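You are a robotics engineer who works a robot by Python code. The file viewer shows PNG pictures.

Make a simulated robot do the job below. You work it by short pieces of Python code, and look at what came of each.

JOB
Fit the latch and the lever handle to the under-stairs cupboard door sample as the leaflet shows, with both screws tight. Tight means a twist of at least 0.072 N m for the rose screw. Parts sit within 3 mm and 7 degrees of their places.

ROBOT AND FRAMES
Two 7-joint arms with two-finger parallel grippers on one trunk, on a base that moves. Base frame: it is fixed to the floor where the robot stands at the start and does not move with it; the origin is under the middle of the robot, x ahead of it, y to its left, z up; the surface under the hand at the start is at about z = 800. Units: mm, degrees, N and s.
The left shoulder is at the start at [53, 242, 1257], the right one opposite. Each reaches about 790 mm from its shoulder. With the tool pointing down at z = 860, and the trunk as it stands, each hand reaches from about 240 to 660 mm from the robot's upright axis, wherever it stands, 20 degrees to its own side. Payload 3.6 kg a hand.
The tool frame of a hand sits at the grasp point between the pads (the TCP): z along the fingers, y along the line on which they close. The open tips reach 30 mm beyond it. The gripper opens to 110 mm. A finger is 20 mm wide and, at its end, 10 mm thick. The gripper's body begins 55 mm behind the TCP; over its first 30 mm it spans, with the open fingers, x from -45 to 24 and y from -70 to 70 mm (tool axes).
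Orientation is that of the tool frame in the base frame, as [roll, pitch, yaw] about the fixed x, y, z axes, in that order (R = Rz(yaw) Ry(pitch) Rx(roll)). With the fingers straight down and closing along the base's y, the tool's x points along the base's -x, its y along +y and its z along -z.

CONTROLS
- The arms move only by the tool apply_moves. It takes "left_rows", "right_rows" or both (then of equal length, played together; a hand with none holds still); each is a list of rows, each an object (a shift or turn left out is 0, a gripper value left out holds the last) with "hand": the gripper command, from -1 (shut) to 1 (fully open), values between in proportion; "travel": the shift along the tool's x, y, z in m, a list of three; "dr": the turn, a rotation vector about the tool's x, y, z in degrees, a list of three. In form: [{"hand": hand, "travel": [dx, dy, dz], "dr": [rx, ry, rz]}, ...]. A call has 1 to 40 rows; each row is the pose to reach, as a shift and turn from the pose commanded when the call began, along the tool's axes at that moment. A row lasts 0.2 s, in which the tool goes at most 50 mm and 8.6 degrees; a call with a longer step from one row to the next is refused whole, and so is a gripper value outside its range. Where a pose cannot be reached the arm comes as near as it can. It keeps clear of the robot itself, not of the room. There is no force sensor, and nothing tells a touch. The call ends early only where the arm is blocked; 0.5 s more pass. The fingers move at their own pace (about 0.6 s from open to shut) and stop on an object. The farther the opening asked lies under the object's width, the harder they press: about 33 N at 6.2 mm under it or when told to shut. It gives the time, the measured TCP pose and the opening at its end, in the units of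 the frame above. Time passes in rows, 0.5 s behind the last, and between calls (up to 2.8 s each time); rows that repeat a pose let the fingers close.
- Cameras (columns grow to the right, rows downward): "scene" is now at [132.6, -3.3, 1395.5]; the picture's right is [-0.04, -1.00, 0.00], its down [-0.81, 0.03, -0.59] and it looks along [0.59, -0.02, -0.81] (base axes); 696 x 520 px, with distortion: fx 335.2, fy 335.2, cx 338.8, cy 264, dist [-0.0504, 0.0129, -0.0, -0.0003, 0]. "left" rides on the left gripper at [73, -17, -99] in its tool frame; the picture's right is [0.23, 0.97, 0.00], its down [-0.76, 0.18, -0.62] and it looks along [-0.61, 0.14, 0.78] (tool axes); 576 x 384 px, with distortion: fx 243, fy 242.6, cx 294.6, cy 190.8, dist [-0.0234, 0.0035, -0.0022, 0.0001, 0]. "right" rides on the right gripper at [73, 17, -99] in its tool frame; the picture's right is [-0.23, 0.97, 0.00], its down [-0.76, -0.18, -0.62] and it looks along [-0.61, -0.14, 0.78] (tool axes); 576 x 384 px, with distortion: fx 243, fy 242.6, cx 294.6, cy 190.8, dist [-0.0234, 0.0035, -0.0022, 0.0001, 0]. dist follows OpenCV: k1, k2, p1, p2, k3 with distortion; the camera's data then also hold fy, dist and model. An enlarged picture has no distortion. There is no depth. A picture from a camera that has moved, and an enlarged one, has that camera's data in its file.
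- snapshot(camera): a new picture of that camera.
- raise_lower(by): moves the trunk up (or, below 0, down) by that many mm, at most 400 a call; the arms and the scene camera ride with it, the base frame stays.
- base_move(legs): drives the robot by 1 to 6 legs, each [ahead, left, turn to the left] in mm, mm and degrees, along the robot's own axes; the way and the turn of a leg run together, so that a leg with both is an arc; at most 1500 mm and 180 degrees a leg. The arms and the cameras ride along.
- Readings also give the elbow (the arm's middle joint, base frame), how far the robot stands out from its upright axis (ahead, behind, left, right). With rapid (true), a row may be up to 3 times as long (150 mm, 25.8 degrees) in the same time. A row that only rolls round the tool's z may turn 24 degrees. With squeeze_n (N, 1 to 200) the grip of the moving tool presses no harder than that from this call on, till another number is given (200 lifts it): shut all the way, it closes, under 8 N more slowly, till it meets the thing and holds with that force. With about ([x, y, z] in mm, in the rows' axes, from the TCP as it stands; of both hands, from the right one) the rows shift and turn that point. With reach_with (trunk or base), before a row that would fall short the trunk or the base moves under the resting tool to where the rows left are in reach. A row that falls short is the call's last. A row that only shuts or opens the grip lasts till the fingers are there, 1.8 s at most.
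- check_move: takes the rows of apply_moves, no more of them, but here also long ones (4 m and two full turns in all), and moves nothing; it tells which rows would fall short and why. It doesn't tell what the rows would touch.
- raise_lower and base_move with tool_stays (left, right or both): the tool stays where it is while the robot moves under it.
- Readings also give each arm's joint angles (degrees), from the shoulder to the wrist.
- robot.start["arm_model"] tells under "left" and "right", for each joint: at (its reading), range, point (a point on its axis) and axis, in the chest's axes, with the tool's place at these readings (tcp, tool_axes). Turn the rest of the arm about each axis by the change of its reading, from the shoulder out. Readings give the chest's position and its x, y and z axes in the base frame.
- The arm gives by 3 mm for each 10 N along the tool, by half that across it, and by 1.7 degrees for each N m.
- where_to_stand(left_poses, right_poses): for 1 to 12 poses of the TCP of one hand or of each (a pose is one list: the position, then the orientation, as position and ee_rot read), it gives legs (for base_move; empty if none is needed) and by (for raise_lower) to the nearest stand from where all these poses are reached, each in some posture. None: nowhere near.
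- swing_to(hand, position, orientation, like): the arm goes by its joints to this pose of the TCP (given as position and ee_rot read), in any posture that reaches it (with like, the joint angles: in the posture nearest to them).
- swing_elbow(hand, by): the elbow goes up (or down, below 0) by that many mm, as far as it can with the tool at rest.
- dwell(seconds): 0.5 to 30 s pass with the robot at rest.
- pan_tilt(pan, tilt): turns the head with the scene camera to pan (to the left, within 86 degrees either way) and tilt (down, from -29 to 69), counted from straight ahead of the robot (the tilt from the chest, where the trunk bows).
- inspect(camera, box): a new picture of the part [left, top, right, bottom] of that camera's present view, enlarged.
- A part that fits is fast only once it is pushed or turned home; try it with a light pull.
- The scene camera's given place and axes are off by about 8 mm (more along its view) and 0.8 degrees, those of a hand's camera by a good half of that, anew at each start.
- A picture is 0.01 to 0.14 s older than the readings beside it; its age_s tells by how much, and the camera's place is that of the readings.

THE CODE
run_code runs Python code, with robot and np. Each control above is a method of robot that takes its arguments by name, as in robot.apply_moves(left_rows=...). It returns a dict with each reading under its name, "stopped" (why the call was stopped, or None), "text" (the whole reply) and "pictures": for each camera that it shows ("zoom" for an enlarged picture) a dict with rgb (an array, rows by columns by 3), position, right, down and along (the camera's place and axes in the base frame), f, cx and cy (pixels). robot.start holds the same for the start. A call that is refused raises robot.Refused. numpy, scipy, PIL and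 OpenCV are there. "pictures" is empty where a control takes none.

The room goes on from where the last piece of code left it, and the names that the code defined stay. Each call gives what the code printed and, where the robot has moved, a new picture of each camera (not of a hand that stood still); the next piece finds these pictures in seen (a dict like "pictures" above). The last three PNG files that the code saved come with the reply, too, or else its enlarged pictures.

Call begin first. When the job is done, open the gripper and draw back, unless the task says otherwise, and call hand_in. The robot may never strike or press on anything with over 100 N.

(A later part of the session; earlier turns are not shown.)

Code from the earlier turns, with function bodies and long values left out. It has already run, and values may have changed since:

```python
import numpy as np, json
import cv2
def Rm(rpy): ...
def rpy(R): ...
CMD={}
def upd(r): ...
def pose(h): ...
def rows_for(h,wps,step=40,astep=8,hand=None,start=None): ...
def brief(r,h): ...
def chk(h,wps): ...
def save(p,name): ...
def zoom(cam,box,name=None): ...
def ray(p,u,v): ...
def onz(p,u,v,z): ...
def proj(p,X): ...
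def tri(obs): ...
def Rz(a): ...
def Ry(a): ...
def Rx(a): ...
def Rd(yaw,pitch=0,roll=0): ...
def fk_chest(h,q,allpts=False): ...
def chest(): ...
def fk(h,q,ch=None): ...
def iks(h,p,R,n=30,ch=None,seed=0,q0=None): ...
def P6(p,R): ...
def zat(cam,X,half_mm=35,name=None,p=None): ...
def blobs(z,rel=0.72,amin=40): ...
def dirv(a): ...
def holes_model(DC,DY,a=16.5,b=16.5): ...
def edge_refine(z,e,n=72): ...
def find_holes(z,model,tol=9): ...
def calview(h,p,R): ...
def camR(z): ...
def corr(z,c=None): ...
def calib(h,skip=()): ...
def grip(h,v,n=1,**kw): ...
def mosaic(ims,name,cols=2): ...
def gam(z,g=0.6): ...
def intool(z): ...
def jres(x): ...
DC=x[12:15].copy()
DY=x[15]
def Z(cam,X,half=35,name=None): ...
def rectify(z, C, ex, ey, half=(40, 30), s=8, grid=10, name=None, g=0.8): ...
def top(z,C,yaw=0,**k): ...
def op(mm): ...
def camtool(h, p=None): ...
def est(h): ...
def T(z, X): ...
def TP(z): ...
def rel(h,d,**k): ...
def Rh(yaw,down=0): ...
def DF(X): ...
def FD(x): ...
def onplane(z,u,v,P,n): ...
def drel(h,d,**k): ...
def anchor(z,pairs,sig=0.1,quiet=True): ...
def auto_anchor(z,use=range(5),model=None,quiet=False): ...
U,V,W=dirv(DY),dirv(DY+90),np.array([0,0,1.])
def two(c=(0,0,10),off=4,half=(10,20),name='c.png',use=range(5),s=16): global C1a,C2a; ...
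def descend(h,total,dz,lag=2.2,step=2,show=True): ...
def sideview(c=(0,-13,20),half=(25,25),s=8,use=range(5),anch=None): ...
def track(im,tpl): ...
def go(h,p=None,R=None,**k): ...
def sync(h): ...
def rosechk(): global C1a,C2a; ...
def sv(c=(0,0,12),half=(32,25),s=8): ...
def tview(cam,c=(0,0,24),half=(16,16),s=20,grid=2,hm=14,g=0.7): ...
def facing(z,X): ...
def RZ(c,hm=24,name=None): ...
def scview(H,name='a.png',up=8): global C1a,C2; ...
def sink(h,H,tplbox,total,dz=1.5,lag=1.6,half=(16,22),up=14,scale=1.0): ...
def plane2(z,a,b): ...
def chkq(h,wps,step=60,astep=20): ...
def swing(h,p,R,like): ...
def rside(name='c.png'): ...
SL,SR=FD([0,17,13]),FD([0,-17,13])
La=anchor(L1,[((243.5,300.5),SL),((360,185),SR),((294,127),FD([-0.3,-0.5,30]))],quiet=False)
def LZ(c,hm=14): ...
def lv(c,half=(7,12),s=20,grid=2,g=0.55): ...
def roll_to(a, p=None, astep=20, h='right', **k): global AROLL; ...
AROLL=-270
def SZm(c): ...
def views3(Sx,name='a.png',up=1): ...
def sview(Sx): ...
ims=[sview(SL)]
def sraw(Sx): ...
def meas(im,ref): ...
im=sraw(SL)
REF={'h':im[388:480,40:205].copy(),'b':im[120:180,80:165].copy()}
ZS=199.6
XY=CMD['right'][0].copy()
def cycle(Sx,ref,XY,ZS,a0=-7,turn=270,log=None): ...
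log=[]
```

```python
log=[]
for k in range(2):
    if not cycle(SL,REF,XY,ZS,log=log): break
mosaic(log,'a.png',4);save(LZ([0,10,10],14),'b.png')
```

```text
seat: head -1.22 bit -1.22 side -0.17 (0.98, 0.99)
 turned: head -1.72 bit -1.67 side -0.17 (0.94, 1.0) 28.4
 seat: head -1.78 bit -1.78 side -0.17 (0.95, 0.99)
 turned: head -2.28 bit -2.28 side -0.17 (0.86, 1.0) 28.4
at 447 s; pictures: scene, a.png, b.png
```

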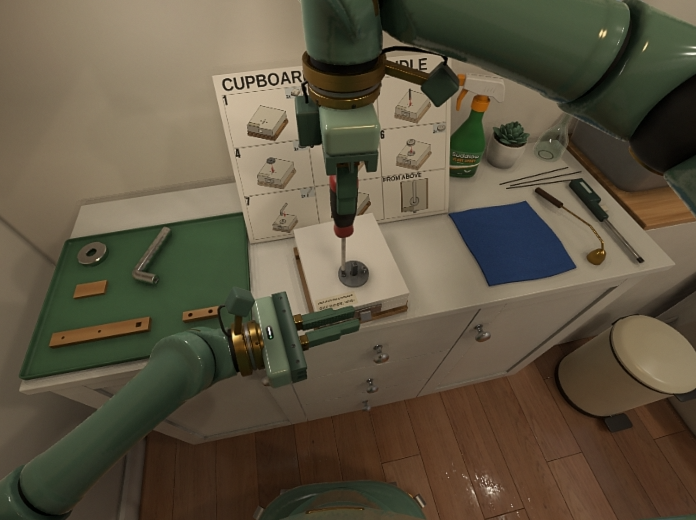

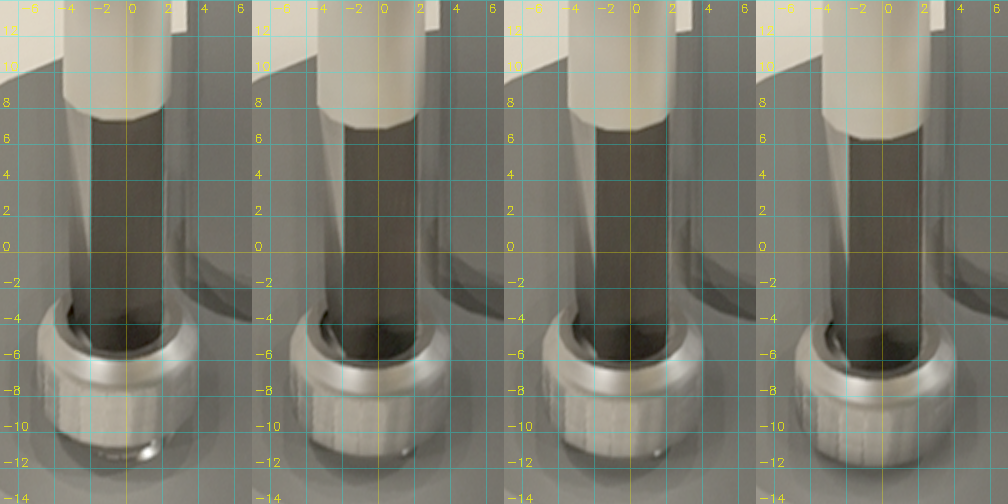

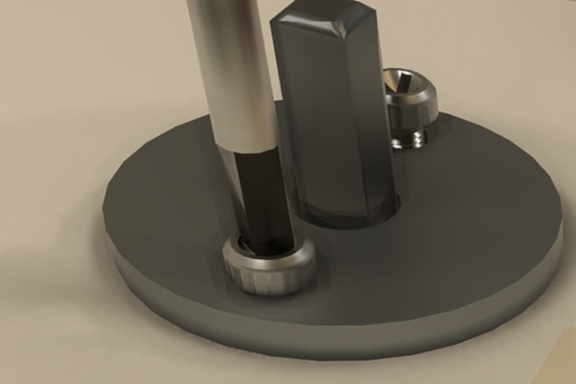

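```python
cycle(SL,REF,XY,ZS,turn=0)
def bitprof(Sx):
    c=DF(Sx);c[2]=15
    z=LZ(c);im=rectify(z,FD(c),facing(z,FD(c)),W,half=(7,17),s=18,grid=0,g=0.55)
    return im
def prof(im,ref):
    lb,mb=track(im[:330],ref['b']);y=lb[1]+60   # lower edge of the bright shaft template
    g=cv2.cvtColor(im,cv2.COLOR_RGB2GRAY).astype(float)
    return g[y+5:y+95,:]
LIB=[]
for k in range(0,32):
    a=-7-6-3*k
    r=roll_to(a,CMD['right'][0]-[0,0,0.8*(AROLL-a)/360],astep=15)
    im=bitprof(SL);LIB.append((a,im,r['right_opening'],r['right_joint angles'][6],r['right_ee_rot'][2]))
print([(l[0],l[2],l[3]) for l in LIB]);print(meas(im,REF))
ky=np.vstack([np.repeat(l[1][215:250].mean(0)[None],10,0) for l in LIB]).astype(np.uint8)
save(cv2.resize(ky,None,fx=2,fy=2),'a.png')
mosaic([l[1][100:] for l in LIB[::3]],'b.png',6)
```

```text
seat: head -2.44 bit -2.33 side -0.06 (0.86, 0.99)
[(-13, 28.4, -134.6), (-16, 28.4, -131.9), (-19, 28.4, -128.9), (-22, 28.4, -126.1), (-25, 28.4, -123.2), (-28, 28.4, -120.1), (-31, 28.4, -117.0), (-34, 28.4, -114.4), (-37, 28.4, -111.6), (-40, 28.4, -108.0), (-43, 28.4, -105.1), (-46, 28.4, -102.2), (-49, 28.4, -99.4), (-52, 28.4, -96.5), (-55, 28.4, -93.7), (-58, 28.4, -90.6), (-61, 28.4, -86.9), (-64, 28.4, -84.1), (-67, 28.4, -81.3), (-70, 28.4, -78.2), (-73, 28.4, -75.3), (-76, 28.4, -72.5), (-79, 28.4, -69.3), (-82, 28.4, -66.2), (-85, 28.4, -63.5), (-88, 28.4, -60.6), (-91, 28.4, -57.5), (-94, 28.4, -54.7), (-97, 28.4, -51.8), (-100, 28.4, -49.0), (-103, 28.4, -46.6), (-106, 28.4, -43.5)]
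(np.float64(-2.5), np.float64(-2.611111111111111), np.float64(-0.3888888888888889), 0.8, 0.98)
at 470 s; pictures: scene, right, a.png, b.png
```

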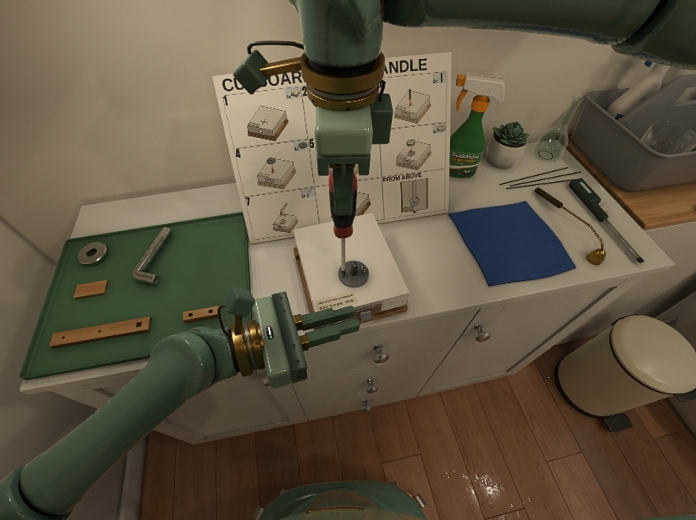

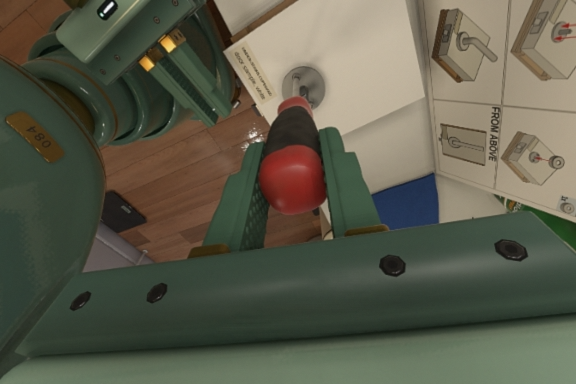

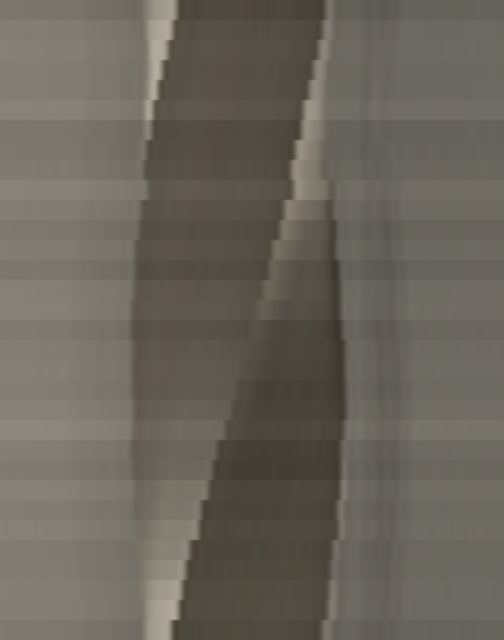

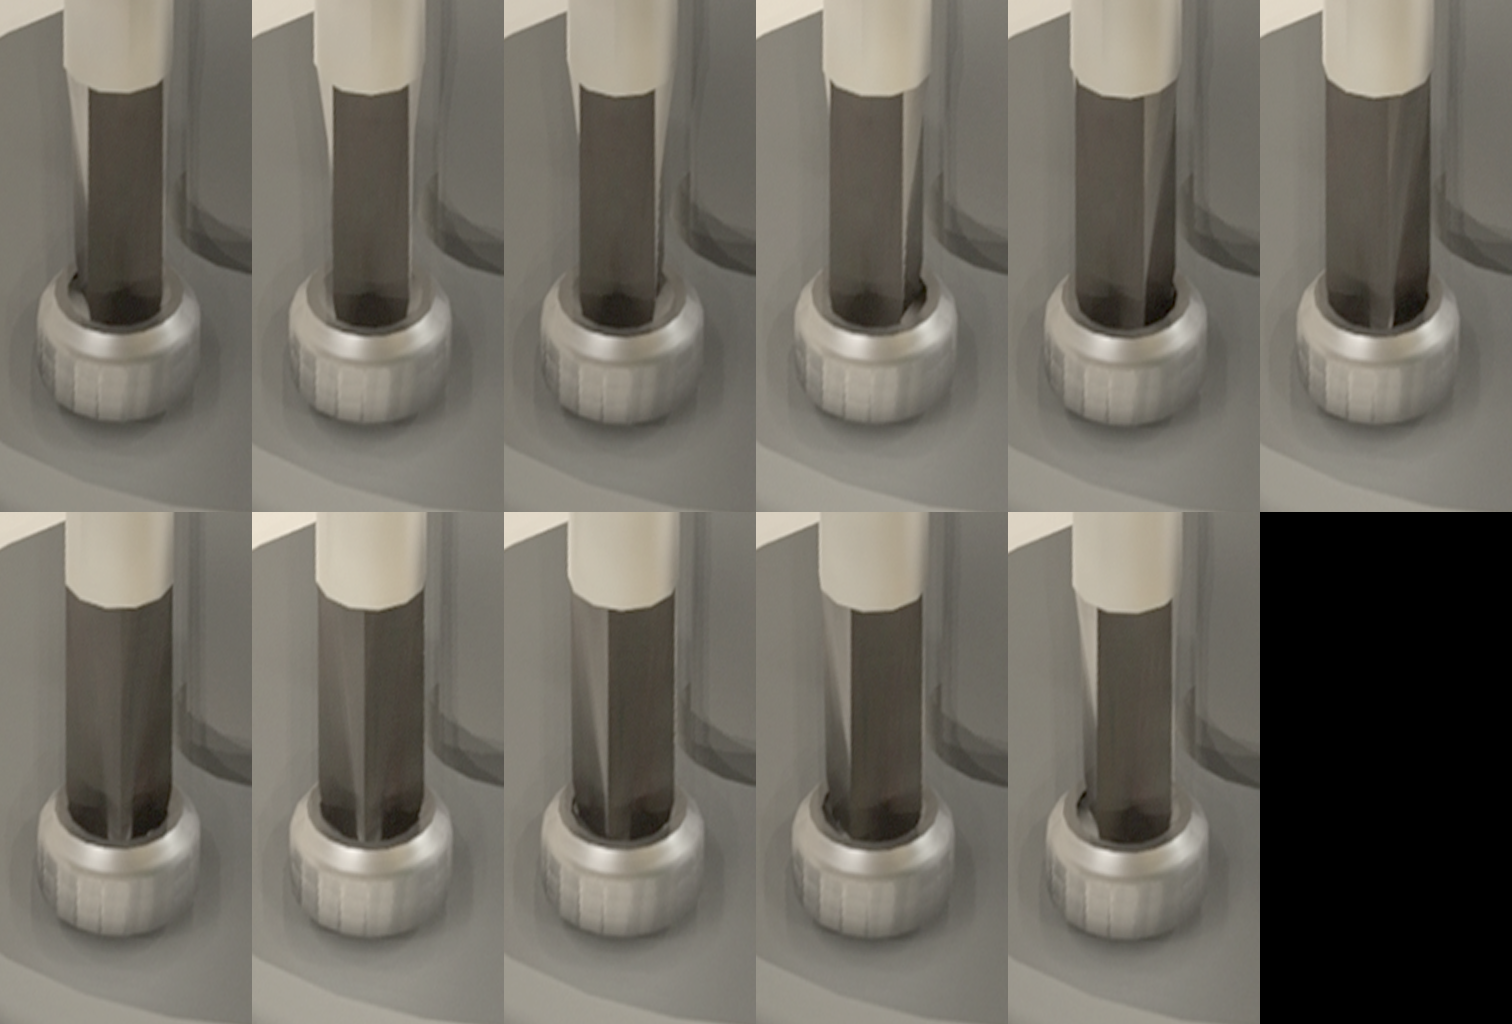

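```python
def feat(im):
    g=cv2.cvtColor(im,cv2.COLOR_RGB2GRAY).astype(np.float32);g=np.log(g+5)
    g=cv2.GaussianBlur(g,(0,0),sigmaX=1.6,sigmaY=4);return cv2.Sobel(g,cv2.CV_32F,1,0)
def mklib(LIB,ref):
    out=[]
    for l in LIB:
        lb,_=track(l[1][:330],ref['b']);x,y=lb;out.append((l[0],feat(l[1])[y+10:y+170,x-20:x+104].copy()))
    return out
def angle(im,lib,ref,guess):
    lb,_=track(im[:330],ref['b']);x,y=lb;f=feat(im)[y+4:y+176,x-30:x+114]
    A=[];Sc_=[]
    for a,t in lib[:30]:
        aa=a+90*np.round((guess-a)/90);A.append(aa);Sc_.append(cv2.matchTemplate(f,t,cv2.TM_CCOEFF_NORMED).max())
    o=np.argsort(A);A=np.array(A)[o];Sc_=np.array(Sc_)[o];i=int(np.clip(np.argmax(Sc_),1,len(A)-2))
    den=Sc_[i-1]-2*Sc_[i]+Sc_[i+1];d=0.5*(Sc_[i-1]-Sc_[i+1])/den if den<0 else 0
    return A[i]+3*np.clip(d,-1,1),Sc_[i]
libL=mklib(LIB,REF)
print([np.round(angle(l[1],libL,REF,l[0]),2) for l in LIB[-2:]])
def creep(Sx,ref,lib,n,da=3,lagmax=2.5,rise=0.35,LOG=None,amin=-325):
    b0=None
    for k in range(n):
        a=AROLL-da
        if a<amin: print('end of stroke');return 'end'
        r=roll_to(a,CMD['right'][0]-[0,0,0.8*da/360],astep=15)
        im=bitprof(Sx);m=meas(im,ref);est_,sc_=angle(im,lib,ref,a);lag=est_-a
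        b0=m[1] if b0 is None else min(b0,m[1])
        if LOG is not None: LOG.append((a,im,lag,m[1]))
        print('a %d lag %.1f (%.2f) bit %.2f side %.2f open %.1f yaw-err %.1f'%(a,lag,sc_,m[1],m[2],r['right_opening'],(r['right_ee_rot'][2]-180-DY-a+180)%360-180))
        if lag>lagmax or m[1]-b0>rise or abs(r['right_opening']-OP0)>0.25: return 'lag'
    return 'ok'
OP0=28.4;LOG=[]
print(creep(SL,REF,libL,57,LOG=LOG))
mosaic([l[1][100:] for l in LOG[-6:]],'a.png',6)
```

```text
[array([-102.88,    0.99]), array([-105.72,    0.98])]
a -109 lag 0.0 (0.99) bit -2.61 side -0.61 open 28.4 yaw-err 0.2
a -112 lag -0.4 (0.99) bit -2.72 side -0.72 open 28.4 yaw-err 0.2
a -115 lag 0.4 (0.98) bit -2.61 side -0.78 open 28.4 yaw-err 0.3
a -118 lag 0.3 (0.99) bit -2.56 side -0.83 open 28.4 yaw-err 0.2
a -121 lag 0.6 (0.99) bit -2.61 side -0.72 open 28.4 yaw-err 0.2
a -124 lag 0.6 (0.98) bit -2.67 side -0.83 open 28.4 yaw-err 0.2
a -127 lag 1.2 (0.99) bit -2.61 side -1.00 open 28.4 yaw-err 0.1
a -130 lag 4.1 (0.91) bit -2.61 side -1.17 open 28.4 yaw-err -0.1
lag
at 473 s; pictures: scene, right, a.png
```

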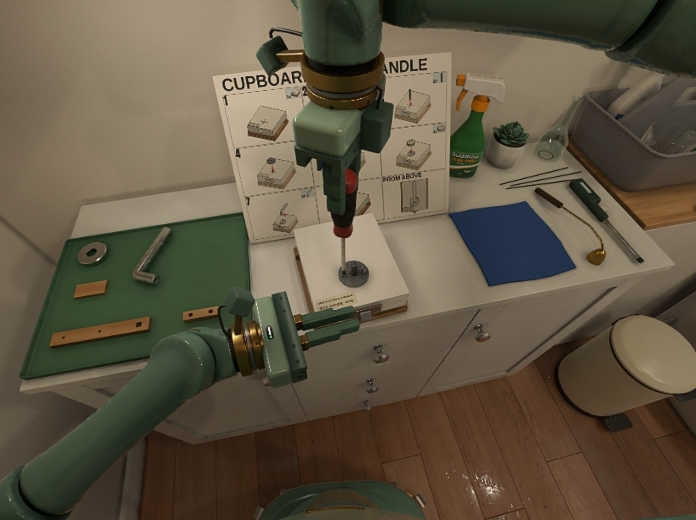

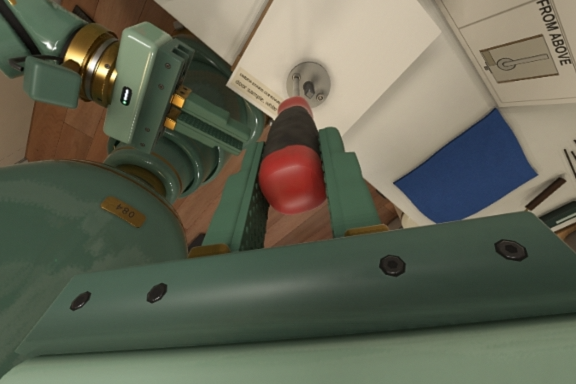

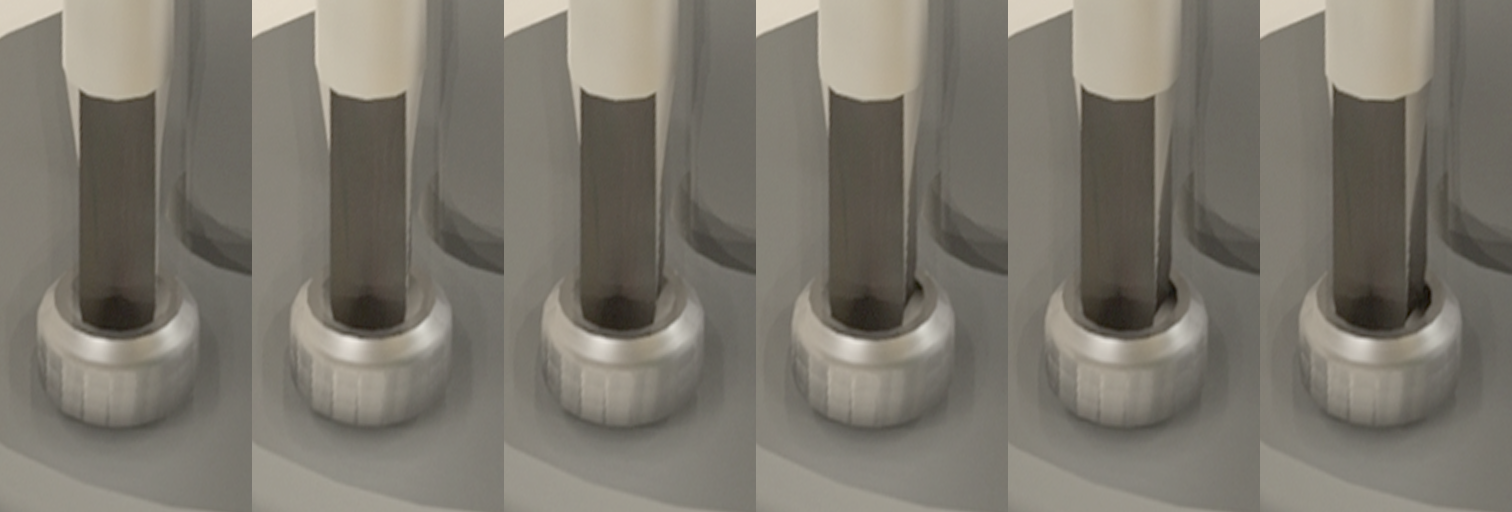

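```python
def ybound(im):
    g=cv2.cvtColor(im,cv2.COLOR_RGB2GRAY).astype(float)[:,100:140].mean(1);d=g[:-6]-g[6:];y=int(np.argmax(d[:330]));
    w=d[max(y-4,0):y+5]-d[y]*0.4;w[w<0]=0;return (np.arange(max(y-4,0),y+5)*w).sum()/w.sum()+3
def mklib(LIB,x0=120):
    return [(l[0],feat(l[1])[int(ybound(l[1]))-45:int(ybound(l[1]))+115,x0-60:x0+60].copy()) for l in LIB]
def angle(im,lib,ref,guess,x0=120):
    y=int(ybound(im));f=feat(im)[y-49:y+119,x0-78:x0+78]
    A=[];Sc_=[]
    for a,t in lib[:30]:
        aa=a+90*np.round((guess-a)/90);A.append(aa);Sc_.append(cv2.matchTemplate(f,t,cv2.TM_CCOEFF_NORMED).max())
    o=np.argsort(A);A=np.array(A)[o];Sc_=np.array(Sc_)[o];i=int(np.clip(np.argmax(Sc_),1,len(A)-2))
    den=Sc_[i-1]-2*Sc_[i]+Sc_[i+1];d=0.5*(Sc_[i-1]-Sc_[i+1])/den if den<0 else 0
    return A[i]+3*np.clip(d,-1,1),Sc_[i]
libL=mklib(LIB)
for l in LOG: e,s_=angle(l[1],libL,REF,l[0]);print(l[0],round(e-l[0],1),round(s_,2),round(ybound(l[1])/18,2))
def creep(Sx,lib,n,da=3,lagmax=2.5,rise=0.35,LOG=None,amin=-325,x0=120):
    b0=None
    for k in range(n):
        a=AROLL-da
        if a<amin: print('end of stroke');return 'end'
        r=roll_to(a,CMD['right'][0]-[0,0,0.8*da/360],astep=15)
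        im=bitprof(Sx);b=-ybound(im)/18;est_,sc_=angle(im,lib,None,a,x0);lag=est_-a
        b0=b if b0 is None else min(b0,b)
        if LOG is not None: LOG.append((a,im,lag,b))
        print('a %d lag %.1f (%.2f) bit %.2f open %.1f yaw-err %.1f'%(a,lag,sc_,b,r['right_opening'],(r['right_ee_rot'][2]-180-DY-a+180)%360-180))
        if lag>lagmax or b-b0>rise or abs(r['right_opening']-OP0)>0.25: return 'lag'
    return 'ok'
if angle(LOG[-1][1],libL,REF,AROLL)[0]-AROLL<2: print(creep(SL,libL,50,LOG=LOG))
mosaic([l[1][100:] for l in LOG[-6:]],'a.png',6)
```

```text
-109 0.0 0.99 11.03
-112 -0.2 0.99 11.13
-115 0.3 0.98 11.02
-118 0.3 0.99 11.0
-121 0.4 0.99 11.04
-124 0.5 0.99 11.09
-127 -0.1 0.99 11.05
-130 0.0 0.98 11.06
a -133 lag -0.1 (0.98) bit -11.03 open 28.4 yaw-err -0.1
a -136 lag -0.4 (0.97) bit -11.05 open 28.4 yaw-err -0.1
a -139 lag -0.3 (0.99) bit -11.11 open 28.4 yaw-err 0.0
a -142 lag -0.3 (0.97) bit -11.06 open 28.4 yaw-err -0.1
a -145 lag -0.4 (0.99) bit -11.03 open 28.4 yaw-err -0.1
a -148 lag -0.5 (0.99) bit -11.04 open 28.4 yaw-err -0.2
a -151 lag -0.7 (0.99) bit -11.06 open 28.4 yaw-err -0.2
a -154 lag 0.1 (0.99) bit -11.14 open 28.4 yaw-err -0.1
a -157 lag 0.0 (0.99) bit -11.09 open 28.4 yaw-err -0.2
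a -160 lag 0.4 (0.98) bit -11.11 open 28.4 yaw-err -0.1
a -163 lag 0.0 (0.98) bit -11.22 open 28.4 yaw-err -0.1
a -166 lag 0.1 (0.98) bit -11.23 open 28.4 yaw-err -0.1
a -169 lag 0.1 (0.98) bit -11.24 open 28.4 yaw-err -0.2
a -172 lag 0.0 (0.98) bit -11.17 open 28.4 yaw-err -0.3
a -175 lag -0.1 (0.97) bit -11.13 open 28.4 yaw-err -0.3
a -178 lag 0.4 (0.98) bit -11.18 open 28.4 yaw-err 0.3
a -181 lag 0.2 (0.98) bit -11.14 open 28.4 yaw-err 0.3
a -184 lag -0.0 (0.99) bit -11.09 open 28.4 yaw-err 0.4
a -187 lag -0.3 (0.98) bit -11.10 open 28.4 yaw-err 0.2
a -190 lag 0.3 (0.97) bit -11.12 open 28.4 yaw-err 0.1
a -193 lag -0.2 (0.98) bit -11.14 open 28.4 yaw-err 0.0
a -196 lag 0.1 (0.98) bit -11.25 open 28.4 yaw-err 0.0
a -199 lag 0.1 (0.99) bit -11.21 open 28.4 yaw-err -0.1
a -202 lag -0.2 (0.98) bit -11.16 open 28.4 yaw-err -0.1
a -205 lag 0.2 (0.99) bit -11.23 open 28.4 yaw-err -0.1
a -208 lag -0.2 (0.99) bit -11.23 open 28.4 yaw-err -0.3
a -211 lag 0.0 (0.99) bit -11.31 open 28.4 yaw-err -0.1
a -214 lag 0.2 (0.99) bit -11.21 open 28.4 yaw-err 0.2
a -217 lag 0.1 (0.97) bit -11.20 open 28.4 yaw-err 0.1
a -220 lag 0.1 (0.97) bit -11.21 open 28.4 yaw-err 0.2
a -223 lag 0.0 (0.99) bit -11.21 open 28.4 yaw-err 0.2
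a -226 lag 0.3 (0.97) bit -11.28 open 28.4 yaw-err 0.3
a -229 lag 0.2 (0.98) bit -11.22 open 28.4 yaw-err 0.3
a -232 lag -0.1 (0.98) bit -11.23 open 28.4 yaw-err 0.1
a -235 lag -0.5 (0.97) bit -11.30 open 28.4 yaw-err 0.1
a -238 lag -0.4 (0.98) bit -11.30 open 28.4 yaw-err 0.1
a -241 lag -0.2 (0.98) bit -11.29 open 28.4 yaw-err 0.1
a -244 lag -0.0 (0.98) bit -11.30 open 28.4 yaw-err 0.0
a -247 lag 0.1 (0.98) bit -11.34 open 28.4 yaw-err -0.1
a -250 lag 0.4 (0.99) bit -11.30 open 28.4 yaw-err -0.1
a -253 lag 0.1 (0.98) bit -11.32 open 28.4 yaw-err -0.3
a -256 lag 0.5 (0.98) bit -11.26 open 28.4 yaw-err 0.4
a -259 lag 0.6 (0.97) bit -11.38 open 28.4 yaw-err 0.3
a -262 lag 0.3 (0.98) bit -11.39 open 28.4 yaw-err 0.1
a -265 lag 0.2 (0.98) bit -11.38 open 28.4 yaw-err 0.0
a -268 lag 0.0 (0.98) bit -11.42 open 28.4 yaw-err -0.1
a -271 lag -0.5 (0.98) bit -11.40 open 28.4 yaw-err -0.2
a -274 lag -0.5 (0.98) bit -11.37 open 28.4 yaw-err -0.2
a -277 lag -0.4 (0.98) bit -11.41 open 28.4 yaw-err 0.1
a -280 lag -0.3 (0.98) bit -11.41 open 28.4 yaw-err -0.1
ok
at 500 s; pictures: scene, right, a.png
```

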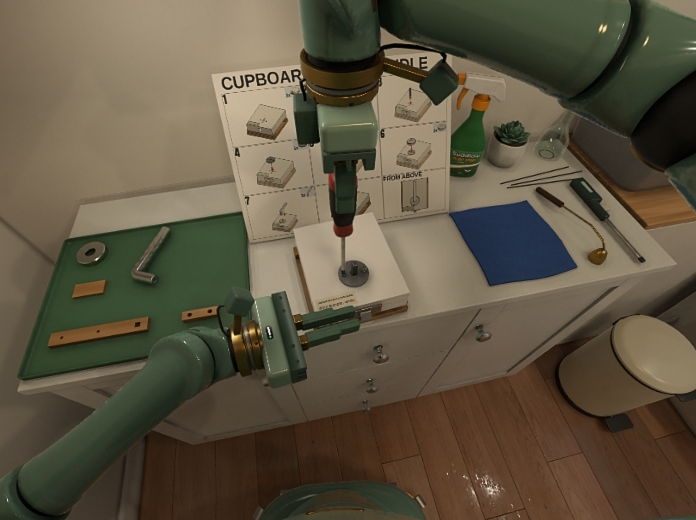

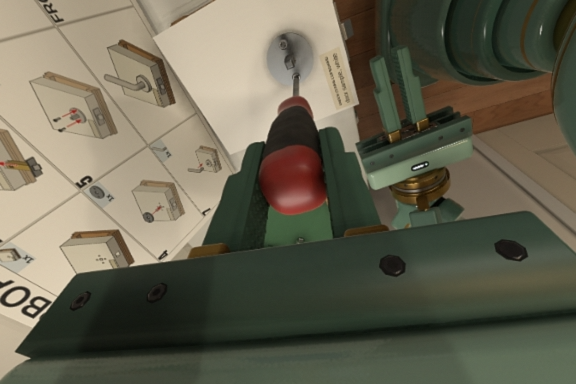

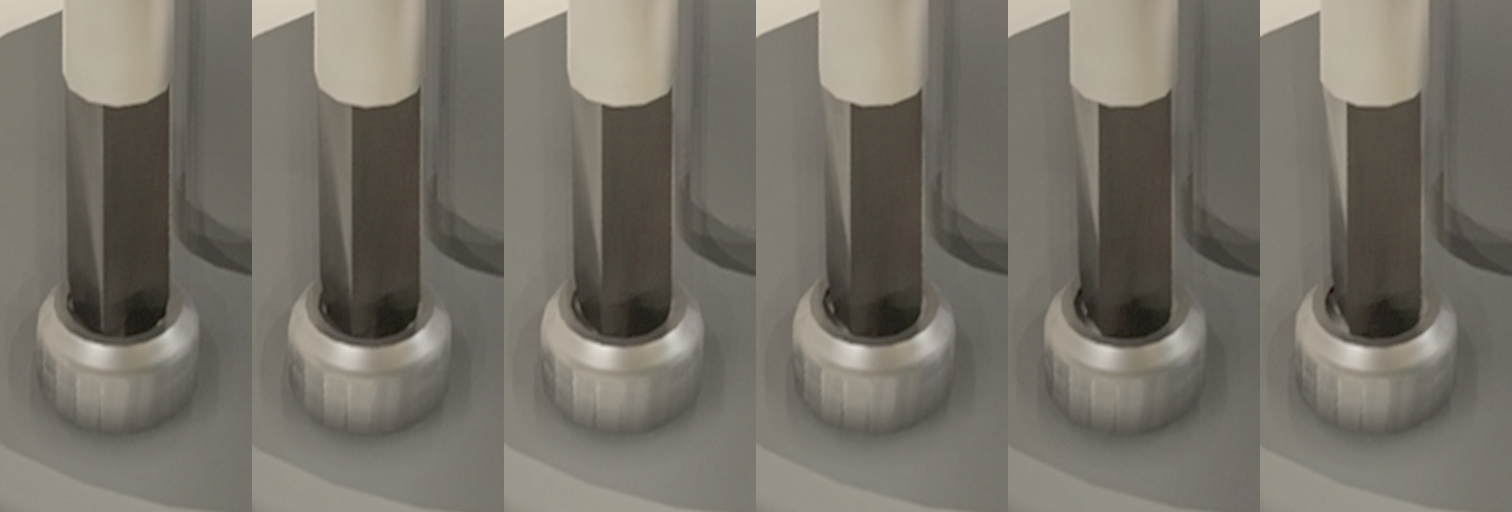

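```python
def reseat(Sx,a0,dz=0):
    b0=ybound(bitprof(Sx))/18;p=CMD['right'][0].copy()+[0,0,dz]
    go('right',p+[0,0,10],step=3,quiet=True)
    roll_to(a0,astep=22)
    go('right',p+[0,0,5],step=2.5,quiet=True)
    go('right',p,step=1,quiet=True)
    b1=ybound(bitprof(Sx))/18;print('reseat',round(b0,2),round(b1,2),DF(p),DF(pose('right')[0]));return b0-b1<0.3
if reseat(SL,-8):
    LOG=[];print(creep(SL,libL,90,LOG=LOG))
    mosaic([l[1][100:] for l in LOG[-6:]],'a.png',6)
```

```text
reseat 11.41 11.44 [ -0.6   17.2  197.22] [ -1.09  16.13 200.17]
a -11 lag 0.0 (0.97) bit -11.47 open 28.4 yaw-err 0.3
a -14 lag -0.2 (0.98) bit -11.38 open 28.4 yaw-err 0.1
a -17 lag 0.2 (0.98) bit -11.40 open 28.4 yaw-err 0.2
a -20 lag 0.0 (0.98) bit -11.43 open 28.4 yaw-err 0.2
a -23 lag -0.0 (0.99) bit -11.35 open 28.4 yaw-err 0.1
a -26 lag 0.3 (0.99) bit -11.38 open 28.4 yaw-err 0.1
a -29 lag 0.6 (0.99) bit -11.45 open 28.4 yaw-err 0.2
a -32 lag 0.3 (0.99) bit -11.54 open 28.4 yaw-err 0.2
a -35 lag -0.3 (0.97) bit -11.44 open 28.4 yaw-err 0.2
a -38 lag 0.2 (0.98) bit -11.46 open 28.4 yaw-err 0.4
a -41 lag 0.1 (0.97) bit -11.46 open 28.4 yaw-err 0.4
a -44 lag -0.2 (0.95) bit -11.46 open 28.4 yaw-err 0.1
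a -47 lag -0.1 (0.97) bit -11.49 open 28.4 yaw-err 0.1
a -50 lag -0.2 (0.96) bit -11.41 open 28.4 yaw-err 0.2
a -53 lag -0.0 (0.97) bit -11.54 open 28.4 yaw-err 0.1
a -56 lag -0.0 (0.98) bit -11.42 open 28.4 yaw-err 0.1
a -59 lag -0.1 (0.98) bit -11.51 open 28.4 yaw-err 0.3
a -62 lag 0.1 (0.99) bit -11.50 open 28.4 yaw-err 0.2
a -65 lag 0.5 (0.99) bit -11.57 open 28.4 yaw-err 0.1
a -68 lag 0.5 (0.98) bit -11.60 open 28.4 yaw-err 0.1
a -71 lag 0.5 (0.97) bit -11.53 open 28.4 yaw-err 0.1
a -74 lag 0.2 (0.99) bit -11.44 open 28.4 yaw-err 0.0
a -77 lag 0.0 (0.98) bit -11.63 open 28.4 yaw-err -0.1
a -80 lag 0.1 (0.98) bit -11.55 open 28.4 yaw-err -0.2
a -83 lag 0.2 (0.97) bit -11.54 open 28.4 yaw-err 0.1
a -86 lag 0.1 (0.98) bit -11.52 open 28.4 yaw-err 0.0
a -89 lag 0.1 (0.97) bit -11.58 open 28.4 yaw-err 0.0
a -92 lag 0.1 (0.98) bit -11.53 open 28.4 yaw-err -0.1
a -95 lag -0.5 (0.97) bit -11.56 open 28.4 yaw-err -0.1
a -98 lag -0.6 (0.98) bit -11.45 open 28.4 yaw-err -0.2
a -101 lag 0.2 (0.99) bit -11.56 open 28.4 yaw-err 0.1
a -104 lag 0.0 (0.97) bit -11.55 open 28.4 yaw-err 0.2
a -107 lag 0.1 (0.98) bit -11.57 open 28.4 yaw-err 0.0
a -110 lag 0.5 (0.97) bit -11.56 open 28.4 yaw-err 0.0
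a -113 lag -0.2 (0.97) bit -11.59 open 28.4 yaw-err -0.2
a -116 lag -0.7 (0.97) bit -11.58 open 28.4 yaw-err -0.1
a -119 lag 0.3 (0.98) bit -11.58 open 28.4 yaw-err 0.2
a -122 lag 0.2 (0.98) bit -11.61 open 28.4 yaw-err 0.1
a -125 lag -0.0 (0.96) bit -11.59 open 28.4 yaw-err -0.1
a -128 lag -0.3 (0.96) bit -11.59 open 28.4 yaw-err -0.1
a -131 lag -0.9 (0.96) bit -11.58 open 28.4 yaw-err -0.3
a -134 lag 0.1 (0.96) bit -11.66 open 28.4 yaw-err 0.1
a -137 lag 0.0 (0.97) bit -11.66 open 28.4 yaw-err 0.0
a -140 lag 0.1 (0.96) bit -11.67 open 28.4 yaw-err 0.2
a -143 lag -0.3 (0.96) bit -11.69 open 28.4 yaw-err 0.1
a -146 lag -0.2 (0.97) bit -11.71 open 28.4 yaw-err 0.0
a -149 lag -0.3 (0.97) bit -11.77 open 28.4 yaw-err -0.1
a -152 lag 0.6 (0.98) bit -11.74 open 28.4 yaw-err 0.2
a -155 lag 0.4 (0.98) bit -11.73 open 28.4 yaw-err 0.2
a -158 lag 0.1 (0.98) bit -11.75 open 28.4 yaw-err 0.0
a -161 lag 0.1 (0.98) bit -11.73 open 28.4 yaw-err -0.1
a -164 lag -0.0 (0.98) bit -11.71 open 28.4 yaw-err -0.2
a -167 lag 0.2 (0.97) bit -11.74 open 28.4 yaw-err 0.0
a -170 lag -0.0 (0.96) bit -11.60 open 28.4 yaw-err -0.2
a -173 lag 0.4 (0.98) bit -11.78 open 28.4 yaw-err 0.1
a -176 lag -0.1 (0.96) bit -11.75 open 28.4 yaw-err 0.0
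a -179 lag 0.0 (0.96) bit -11.79 open 28.4 yaw-err -0.1
a -182 lag -0.3 (0.97) bit -11.73 open 28.4 yaw-err -0.2
a -185 lag 0.2 (0.98) bit -11.80 open 28.4 yaw-err 0.4
a -188 lag -0.1 (0.98) bit -11.83 open 28.4 yaw-err -0.1
a -191 lag -0.1 (0.98) bit -11.79 open 28.4 yaw-err -0.1
a -194 lag -0.0 (0.98) bit -11.77 open 28.4 yaw-err -0.1
a -197 lag -0.2 (0.98) bit -11.75 open 28.4 yaw-err -0.2
a -200 lag 0.5 (0.98) bit -11.79 open 28.4 yaw-err -0.2
a -203 lag 0.2 (0.97) bit -11.85 open 28.4 yaw-err -0.1
a -206 lag 0.6 (0.97) bit -11.79 open 28.4 yaw-err -0.1
a -209 lag 0.0 (0.97) bit -11.77 open 28.4 yaw-err 0.0
a -212 lag 0.2 (0.98) bit -11.73 open 28.4 yaw-err 0.3
a -215 lag 0.3 (0.97) bit -11.79 open 28.4 yaw-err 0.3
a -218 lag 0.1 (0.97) bit -11.79 open 28.4 yaw-err 0.1
a -221 lag 0.3 (0.97) bit -11.87 open 28.4 yaw-err 0.3
a -224 lag 0.3 (0.96) bit -11.83 open 28.4 yaw-err 0.4
a -227 lag 0.1 (0.96) bit -11.82 open 28.4 yaw-err 0.4
a -230 lag 0.2 (0.97) bit -11.78 open 28.4 yaw-err 0.4
a -233 lag -0.1 (0.96) bit -11.75 open 28.4 yaw-err 0.3
a -236 lag -1.0 (0.97) bit -11.86 open 28.4 yaw-err 0.3
a -239 lag -0.2 (0.97) bit -11.91 open 28.4 yaw-err 0.2
a -242 lag -0.1 (0.98) bit -11.81 open 28.4 yaw-err 0.2
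a -245 lag 0.6 (0.98) bit -11.89 open 28.4 yaw-err 0.3
a -248 lag 0.6 (0.98) bit -11.84 open 28.4 yaw-err 0.4
a -251 lag 0.5 (0.97) bit -11.80 open 28.4 yaw-err 0.1
a -254 lag 0.4 (0.98) bit -11.87 open 28.4 yaw-err 0.0
a -257 lag 0.6 (0.98) bit -11.86 open 28.4 yaw-err 0.4
a -260 lag 0.6 (0.98) bit -11.77 open 28.4 yaw-err 0.2
a -263 lag 0.7 (0.97) bit -11.83 open 28.4 yaw-err 0.3
a -266 lag 0.8 (0.97) bit -11.85 open 28.4 yaw-err 0.3
a -269 lag 0.2 (0.98) bit -12.24 open 28.4 yaw-err 0.3
a -272 lag 0.3 (0.97) bit -11.83 open 28.4 yaw-err 0.4
lag
at 553 s; pictures: scene, right, a.png
```

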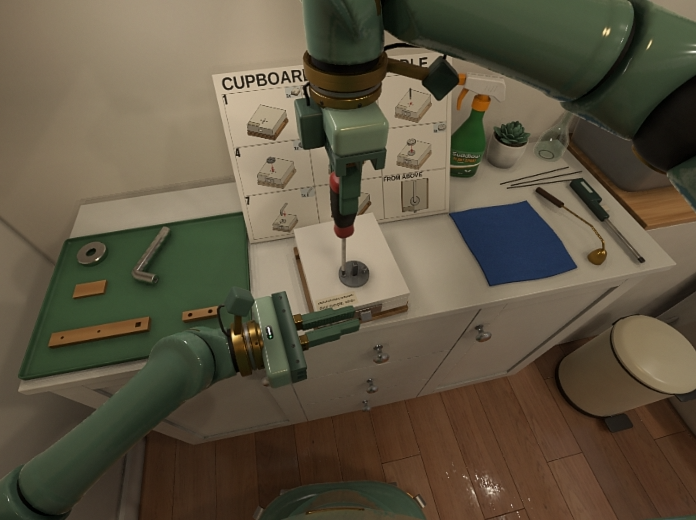

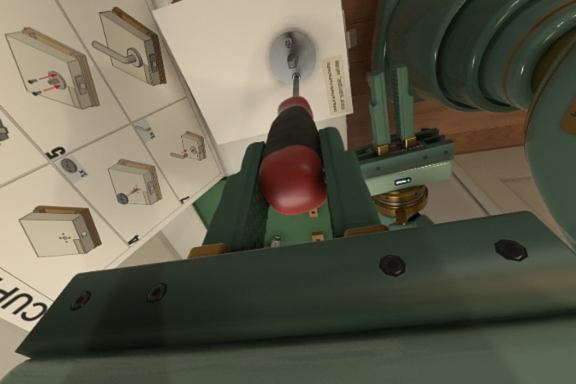

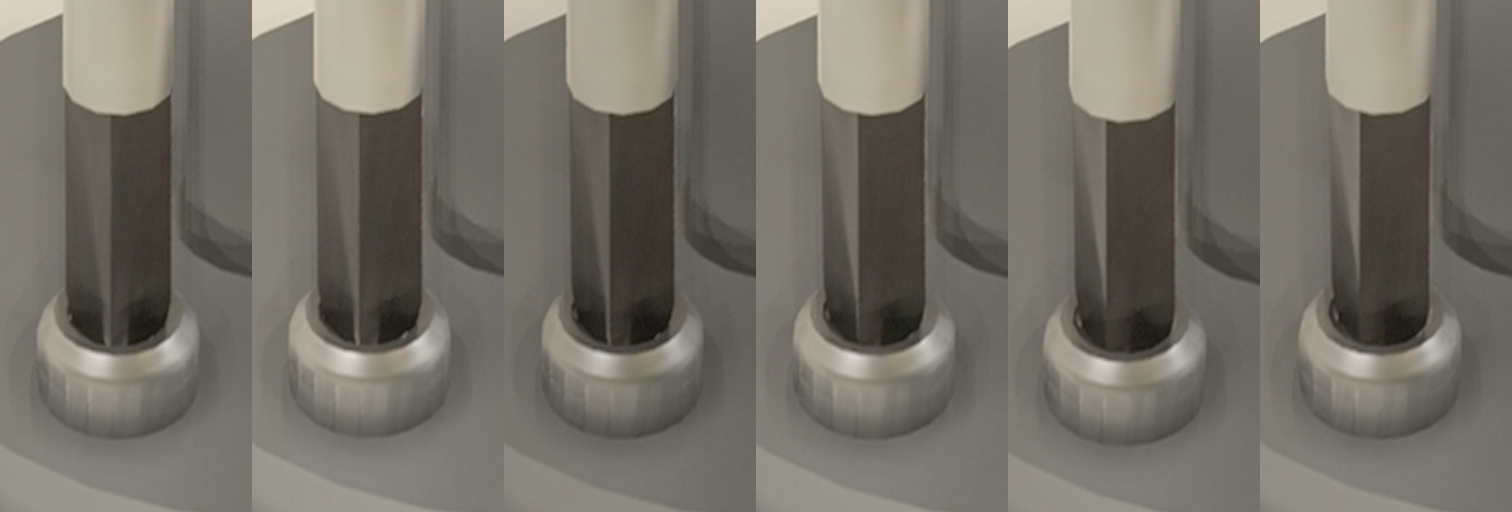

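```python
D_={l[0]:l for l in LOG}
def crop(l):
    y=int(ybound(l[1]));return cv2.resize(l[1][y+150:y+340,25:215],None,fx=1.2,fy=1.2,interpolation=cv2.INTER_CUBIC)
rowsA=[]
for base in(-11,-101,-191):
    rowsA+=[crop(D_[base-15*i]) for i in range(6)]
mosaic(rowsA,'a.png',6)
# fixed features: use the spindle's edge and rose rim to cancel picture shifts
def shift(im,ref):
    g=lambda i:cv2.cvtColor(i,cv2.COLOR_RGB2GRAY).astype(np.float32)
    r=cv2.matchTemplate(g(im)[60:220,0:62],g(ref)[90:190,0:62],cv2.TM_CCOEFF_NORMED)[:,0];i=int(np.clip(np.argmax(r),1,len(r)-2))
    return i-30+0.5*(r[i-1]-r[i+1])/(r[i-1]-2*r[i]+r[i+1])
v=np.array([(l[0],(ybound(l[1])-shift(l[1],LOG[0][1]))/18,l[2]) for l in LOG])
for i in range(0,len(v),5): print(np.round(v[i:i+5].mean(0),2))
```

```text
[-17.    11.41  -0.01]
[-32.    11.46   0.23]
[-47.    11.47  -0.09]
[-62.    11.51   0.2 ]
[-77.    11.55   0.2 ]
[-92.    11.54  -0.15]
[-107.     11.61    0.14]
[-122.     11.61   -0.12]
[-137.     11.67   -0.19]
[-152.     11.74    0.13]
[-167.     11.74    0.14]
[-182.     11.82   -0.05]
[-197.     11.79    0.08]
[-212.     11.78    0.25]
[-227.     11.75    0.17]
[-242.     11.76   -0.03]
[-257.     11.71    0.58]
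[-269.     11.66    0.43]
at 553 s; pictures: a.png
```

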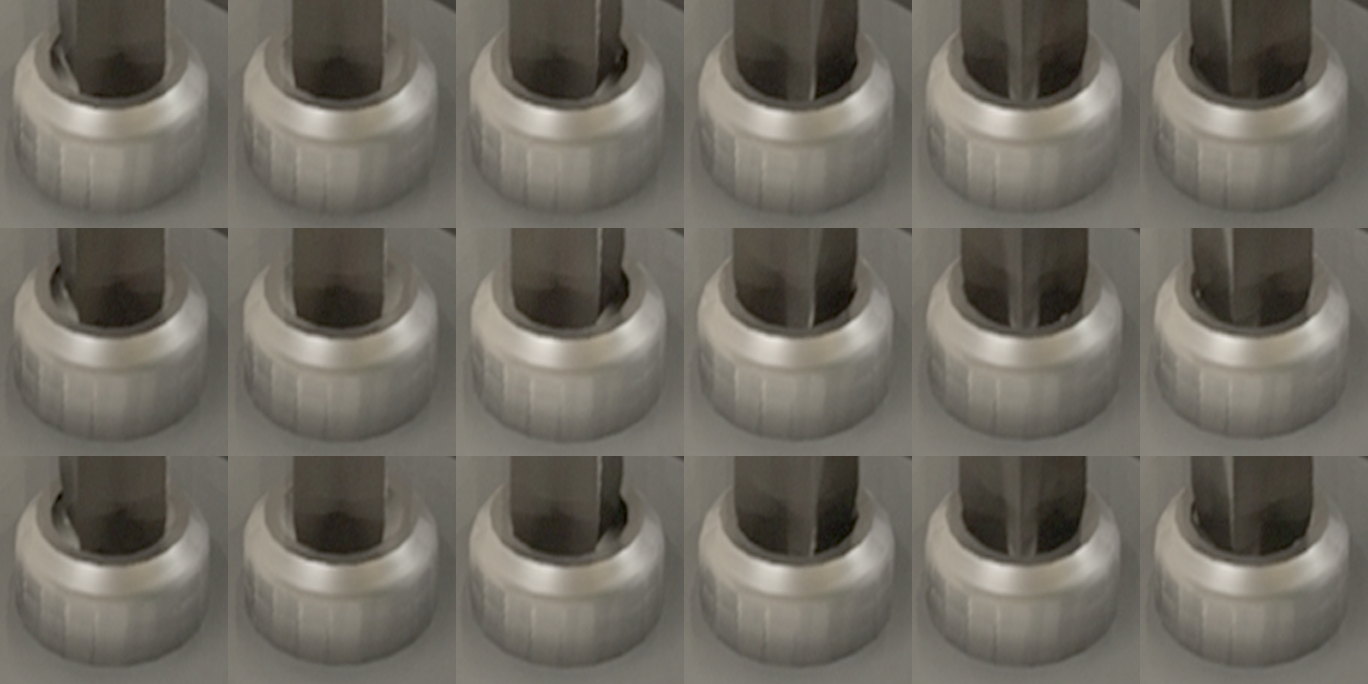

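```python
def creep(Sx,lib,n,da=3,lagmax=2.5,rise=0.45,LOG=None,amin=-325,x0=120,ref=None,pitch=0.8,every=1):
    b0=None
    for k in range(n):
        a=AROLL-da
        if a<amin: print('end of stroke');return 'end'
        r=roll_to(a,CMD['right'][0]-[0,0,pitch*da/360],astep=15)
        im=bitprof(Sx);b=-(ybound(im)-(shift(im,ref) if ref is not None else 0))/18;est_,sc_=angle(im,lib,None,a,x0);lag=est_-a
        b0=b if b0 is None else min(b0,b)
        ye=(r['right_ee_rot'][2]-180-DY-a+180)%360-180
        if LOG is not None: LOG.append((a,im,lag,b,ye))
        bad=lag>lagmax or b-b0>rise or abs(r['right_opening']-OP0)>0.25
        if bad or k%every==0: print('a %d lag %.1f (%.2f) bit %.2f open %.1f yaw-err %.1f'%(a,lag,sc_,b,r['right_opening'],ye))
        if bad: return 'lag'
    return 'ok'
REFIM=LOG[0][1];LOG2=[]
print(creep(SL,libL,15,LOG=LOG2,ref=REFIM,pitch=0))
mosaic([l[1][100:] for l in LOG2[-6:]],'a.png',6)
```

```text
a -275 lag 0.2 (0.98) bit -11.69 open 28.4 yaw-err 0.3
a -278 lag -0.1 (0.98) bit -11.67 open 28.4 yaw-err 0.3
a -281 lag 0.6 (0.98) bit -11.68 open 28.4 yaw-err 0.5
a -284 lag -0.1 (0.97) bit -11.66 open 28.4 yaw-err 0.2
a -287 lag 0.5 (0.98) bit -11.62 open 28.4 yaw-err 0.5
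a -290 lag 0.2 (0.98) bit -11.64 open 28.4 yaw-err 0.1
a -293 lag 0.3 (0.98) bit -11.66 open 28.4 yaw-err 0.3
a -296 lag 0.1 (0.97) bit -11.63 open 28.4 yaw-err 0.3
a -299 lag 0.3 (0.97) bit -11.61 open 28.4 yaw-err 0.2
a -302 lag 1.0 (0.98) bit -11.68 open 28.4 yaw-err 0.5
a -305 lag 0.7 (0.98) bit -11.64 open 28.4 yaw-err 0.4
a -308 lag 0.6 (0.98) bit -11.63 open 28.4 yaw-err 0.6
a -311 lag 0.2 (0.95) bit -11.62 open 28.4 yaw-err 0.3
a -314 lag 0.6 (0.96) bit -11.64 open 28.4 yaw-err 0.6
a -317 lag -0.1 (0.95) bit -11.67 open 28.4 yaw-err 0.3
ok
at 561 s; pictures: scene, right, a.png
```

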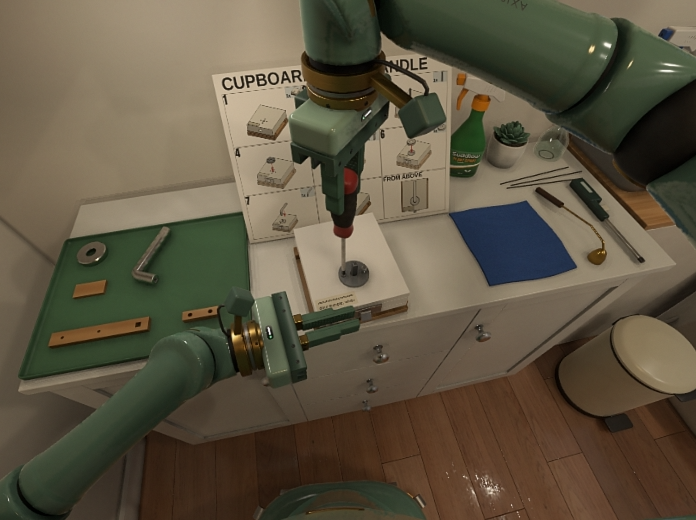

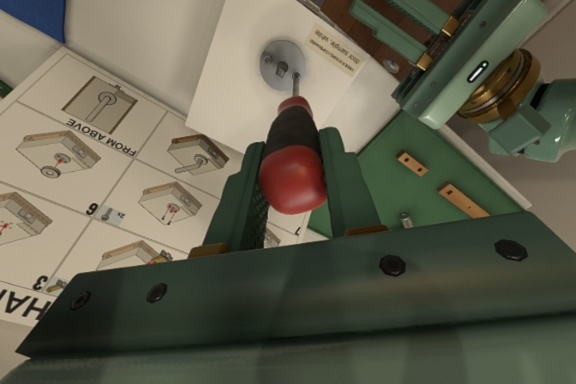

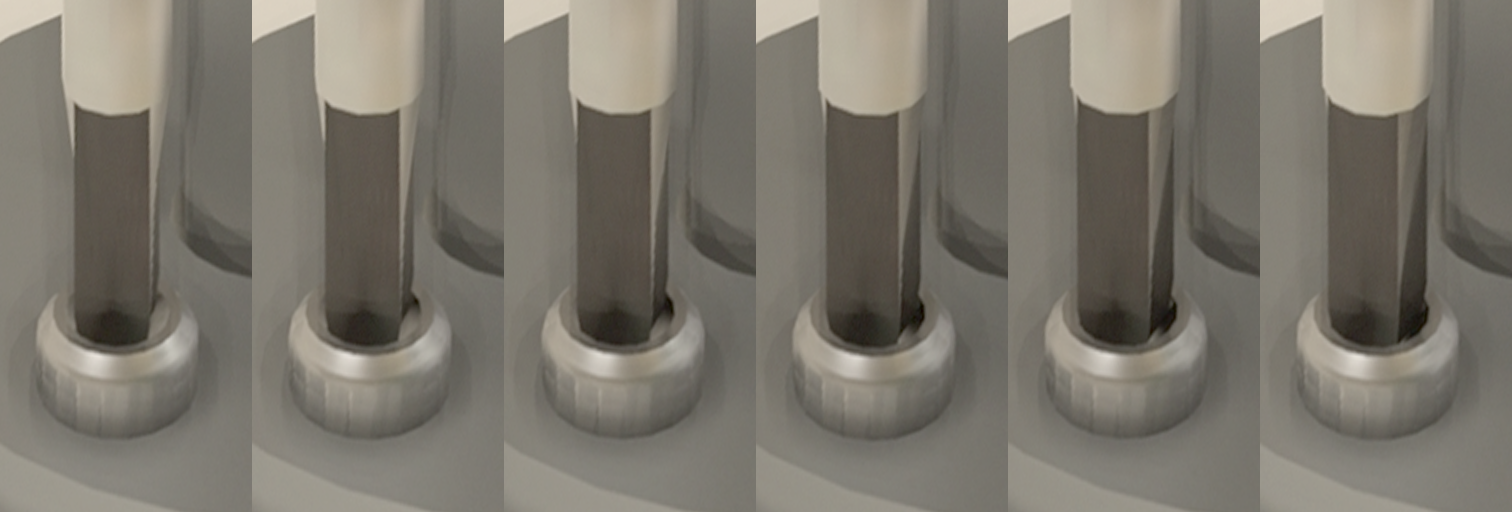

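```python
PSEAT=CMD['right'][0].copy();ASEAT=AROLL
go('right',PSEAT+[0,0,10],step=3,quiet=True)
im=LZ([0,12,10],14);save(im,'a.png')
roll_to(-191,astep=22)
FREE=[]
for k in range(42):
    a=AROLL-3;r=roll_to(a,astep=15);FREE.append((a,(r['right_ee_rot'][2]-180-DY-a+180)%360-180))
FREE=np.array(FREE)
for lo,hi in((-194,-230),(-233,-272),(-275,-317)):
    m=(FREE[:,0]<=lo)&(FREE[:,0]>=hi);print(lo,hi,FREE[m,1].mean(),FREE[m,1].std())
print(np.mean([l[4] for l in LOG2]))
```

```text
-194 -230 0.09553181488005599 0.14432048491763974
-233 -272 -0.00886378951554434 0.1678191446352904
-275 -317 0.04066002000828727 0.11813363431113233
0.39399335334161756
at 588 s; pictures: scene, right, a.png
```

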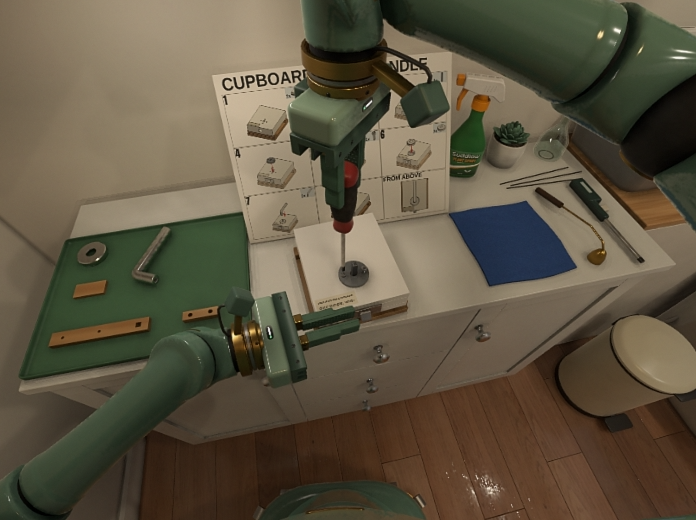

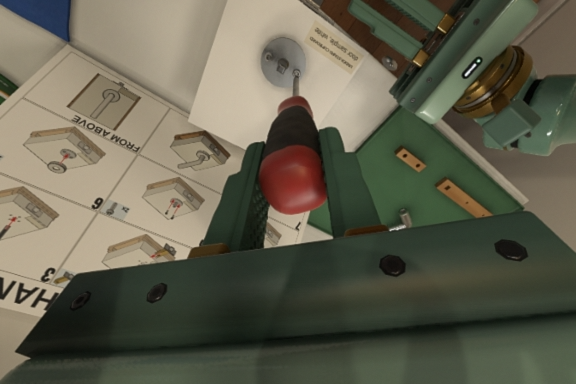

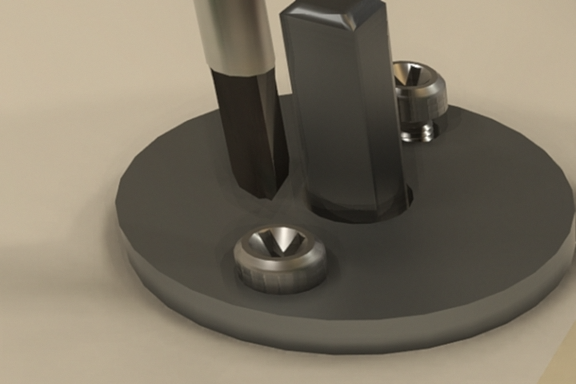

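```python
p=CMD['right'][0].copy();p[2]=DC[2]+235
go('right',p,step=6,quiet=True)
roll_to(-9,astep=22)
go('right',FD([-0.6,-16.8,235]),step=8,quiet=True)
go('right',FD([-0.6,-16.8,210]),step=4);upd(robot.dwell(seconds=.5))
print(Rz(-DY)@facing(La,SR),Rz(-DY)@views3(SR))
```

```text
right t 595.7 pos [516.8, -252.7, 1081.6] rot [179.9, 0.1, -176.5] open 28.4 q [119.9, 21.6, -101.7, 97.2, -102.1, 101.5, -142.5] stopped None
[-0.9  -0.43  0.  ] [-0.38 -0.93  0.  ]
at 596 s; pictures: scene, right, a.png
```

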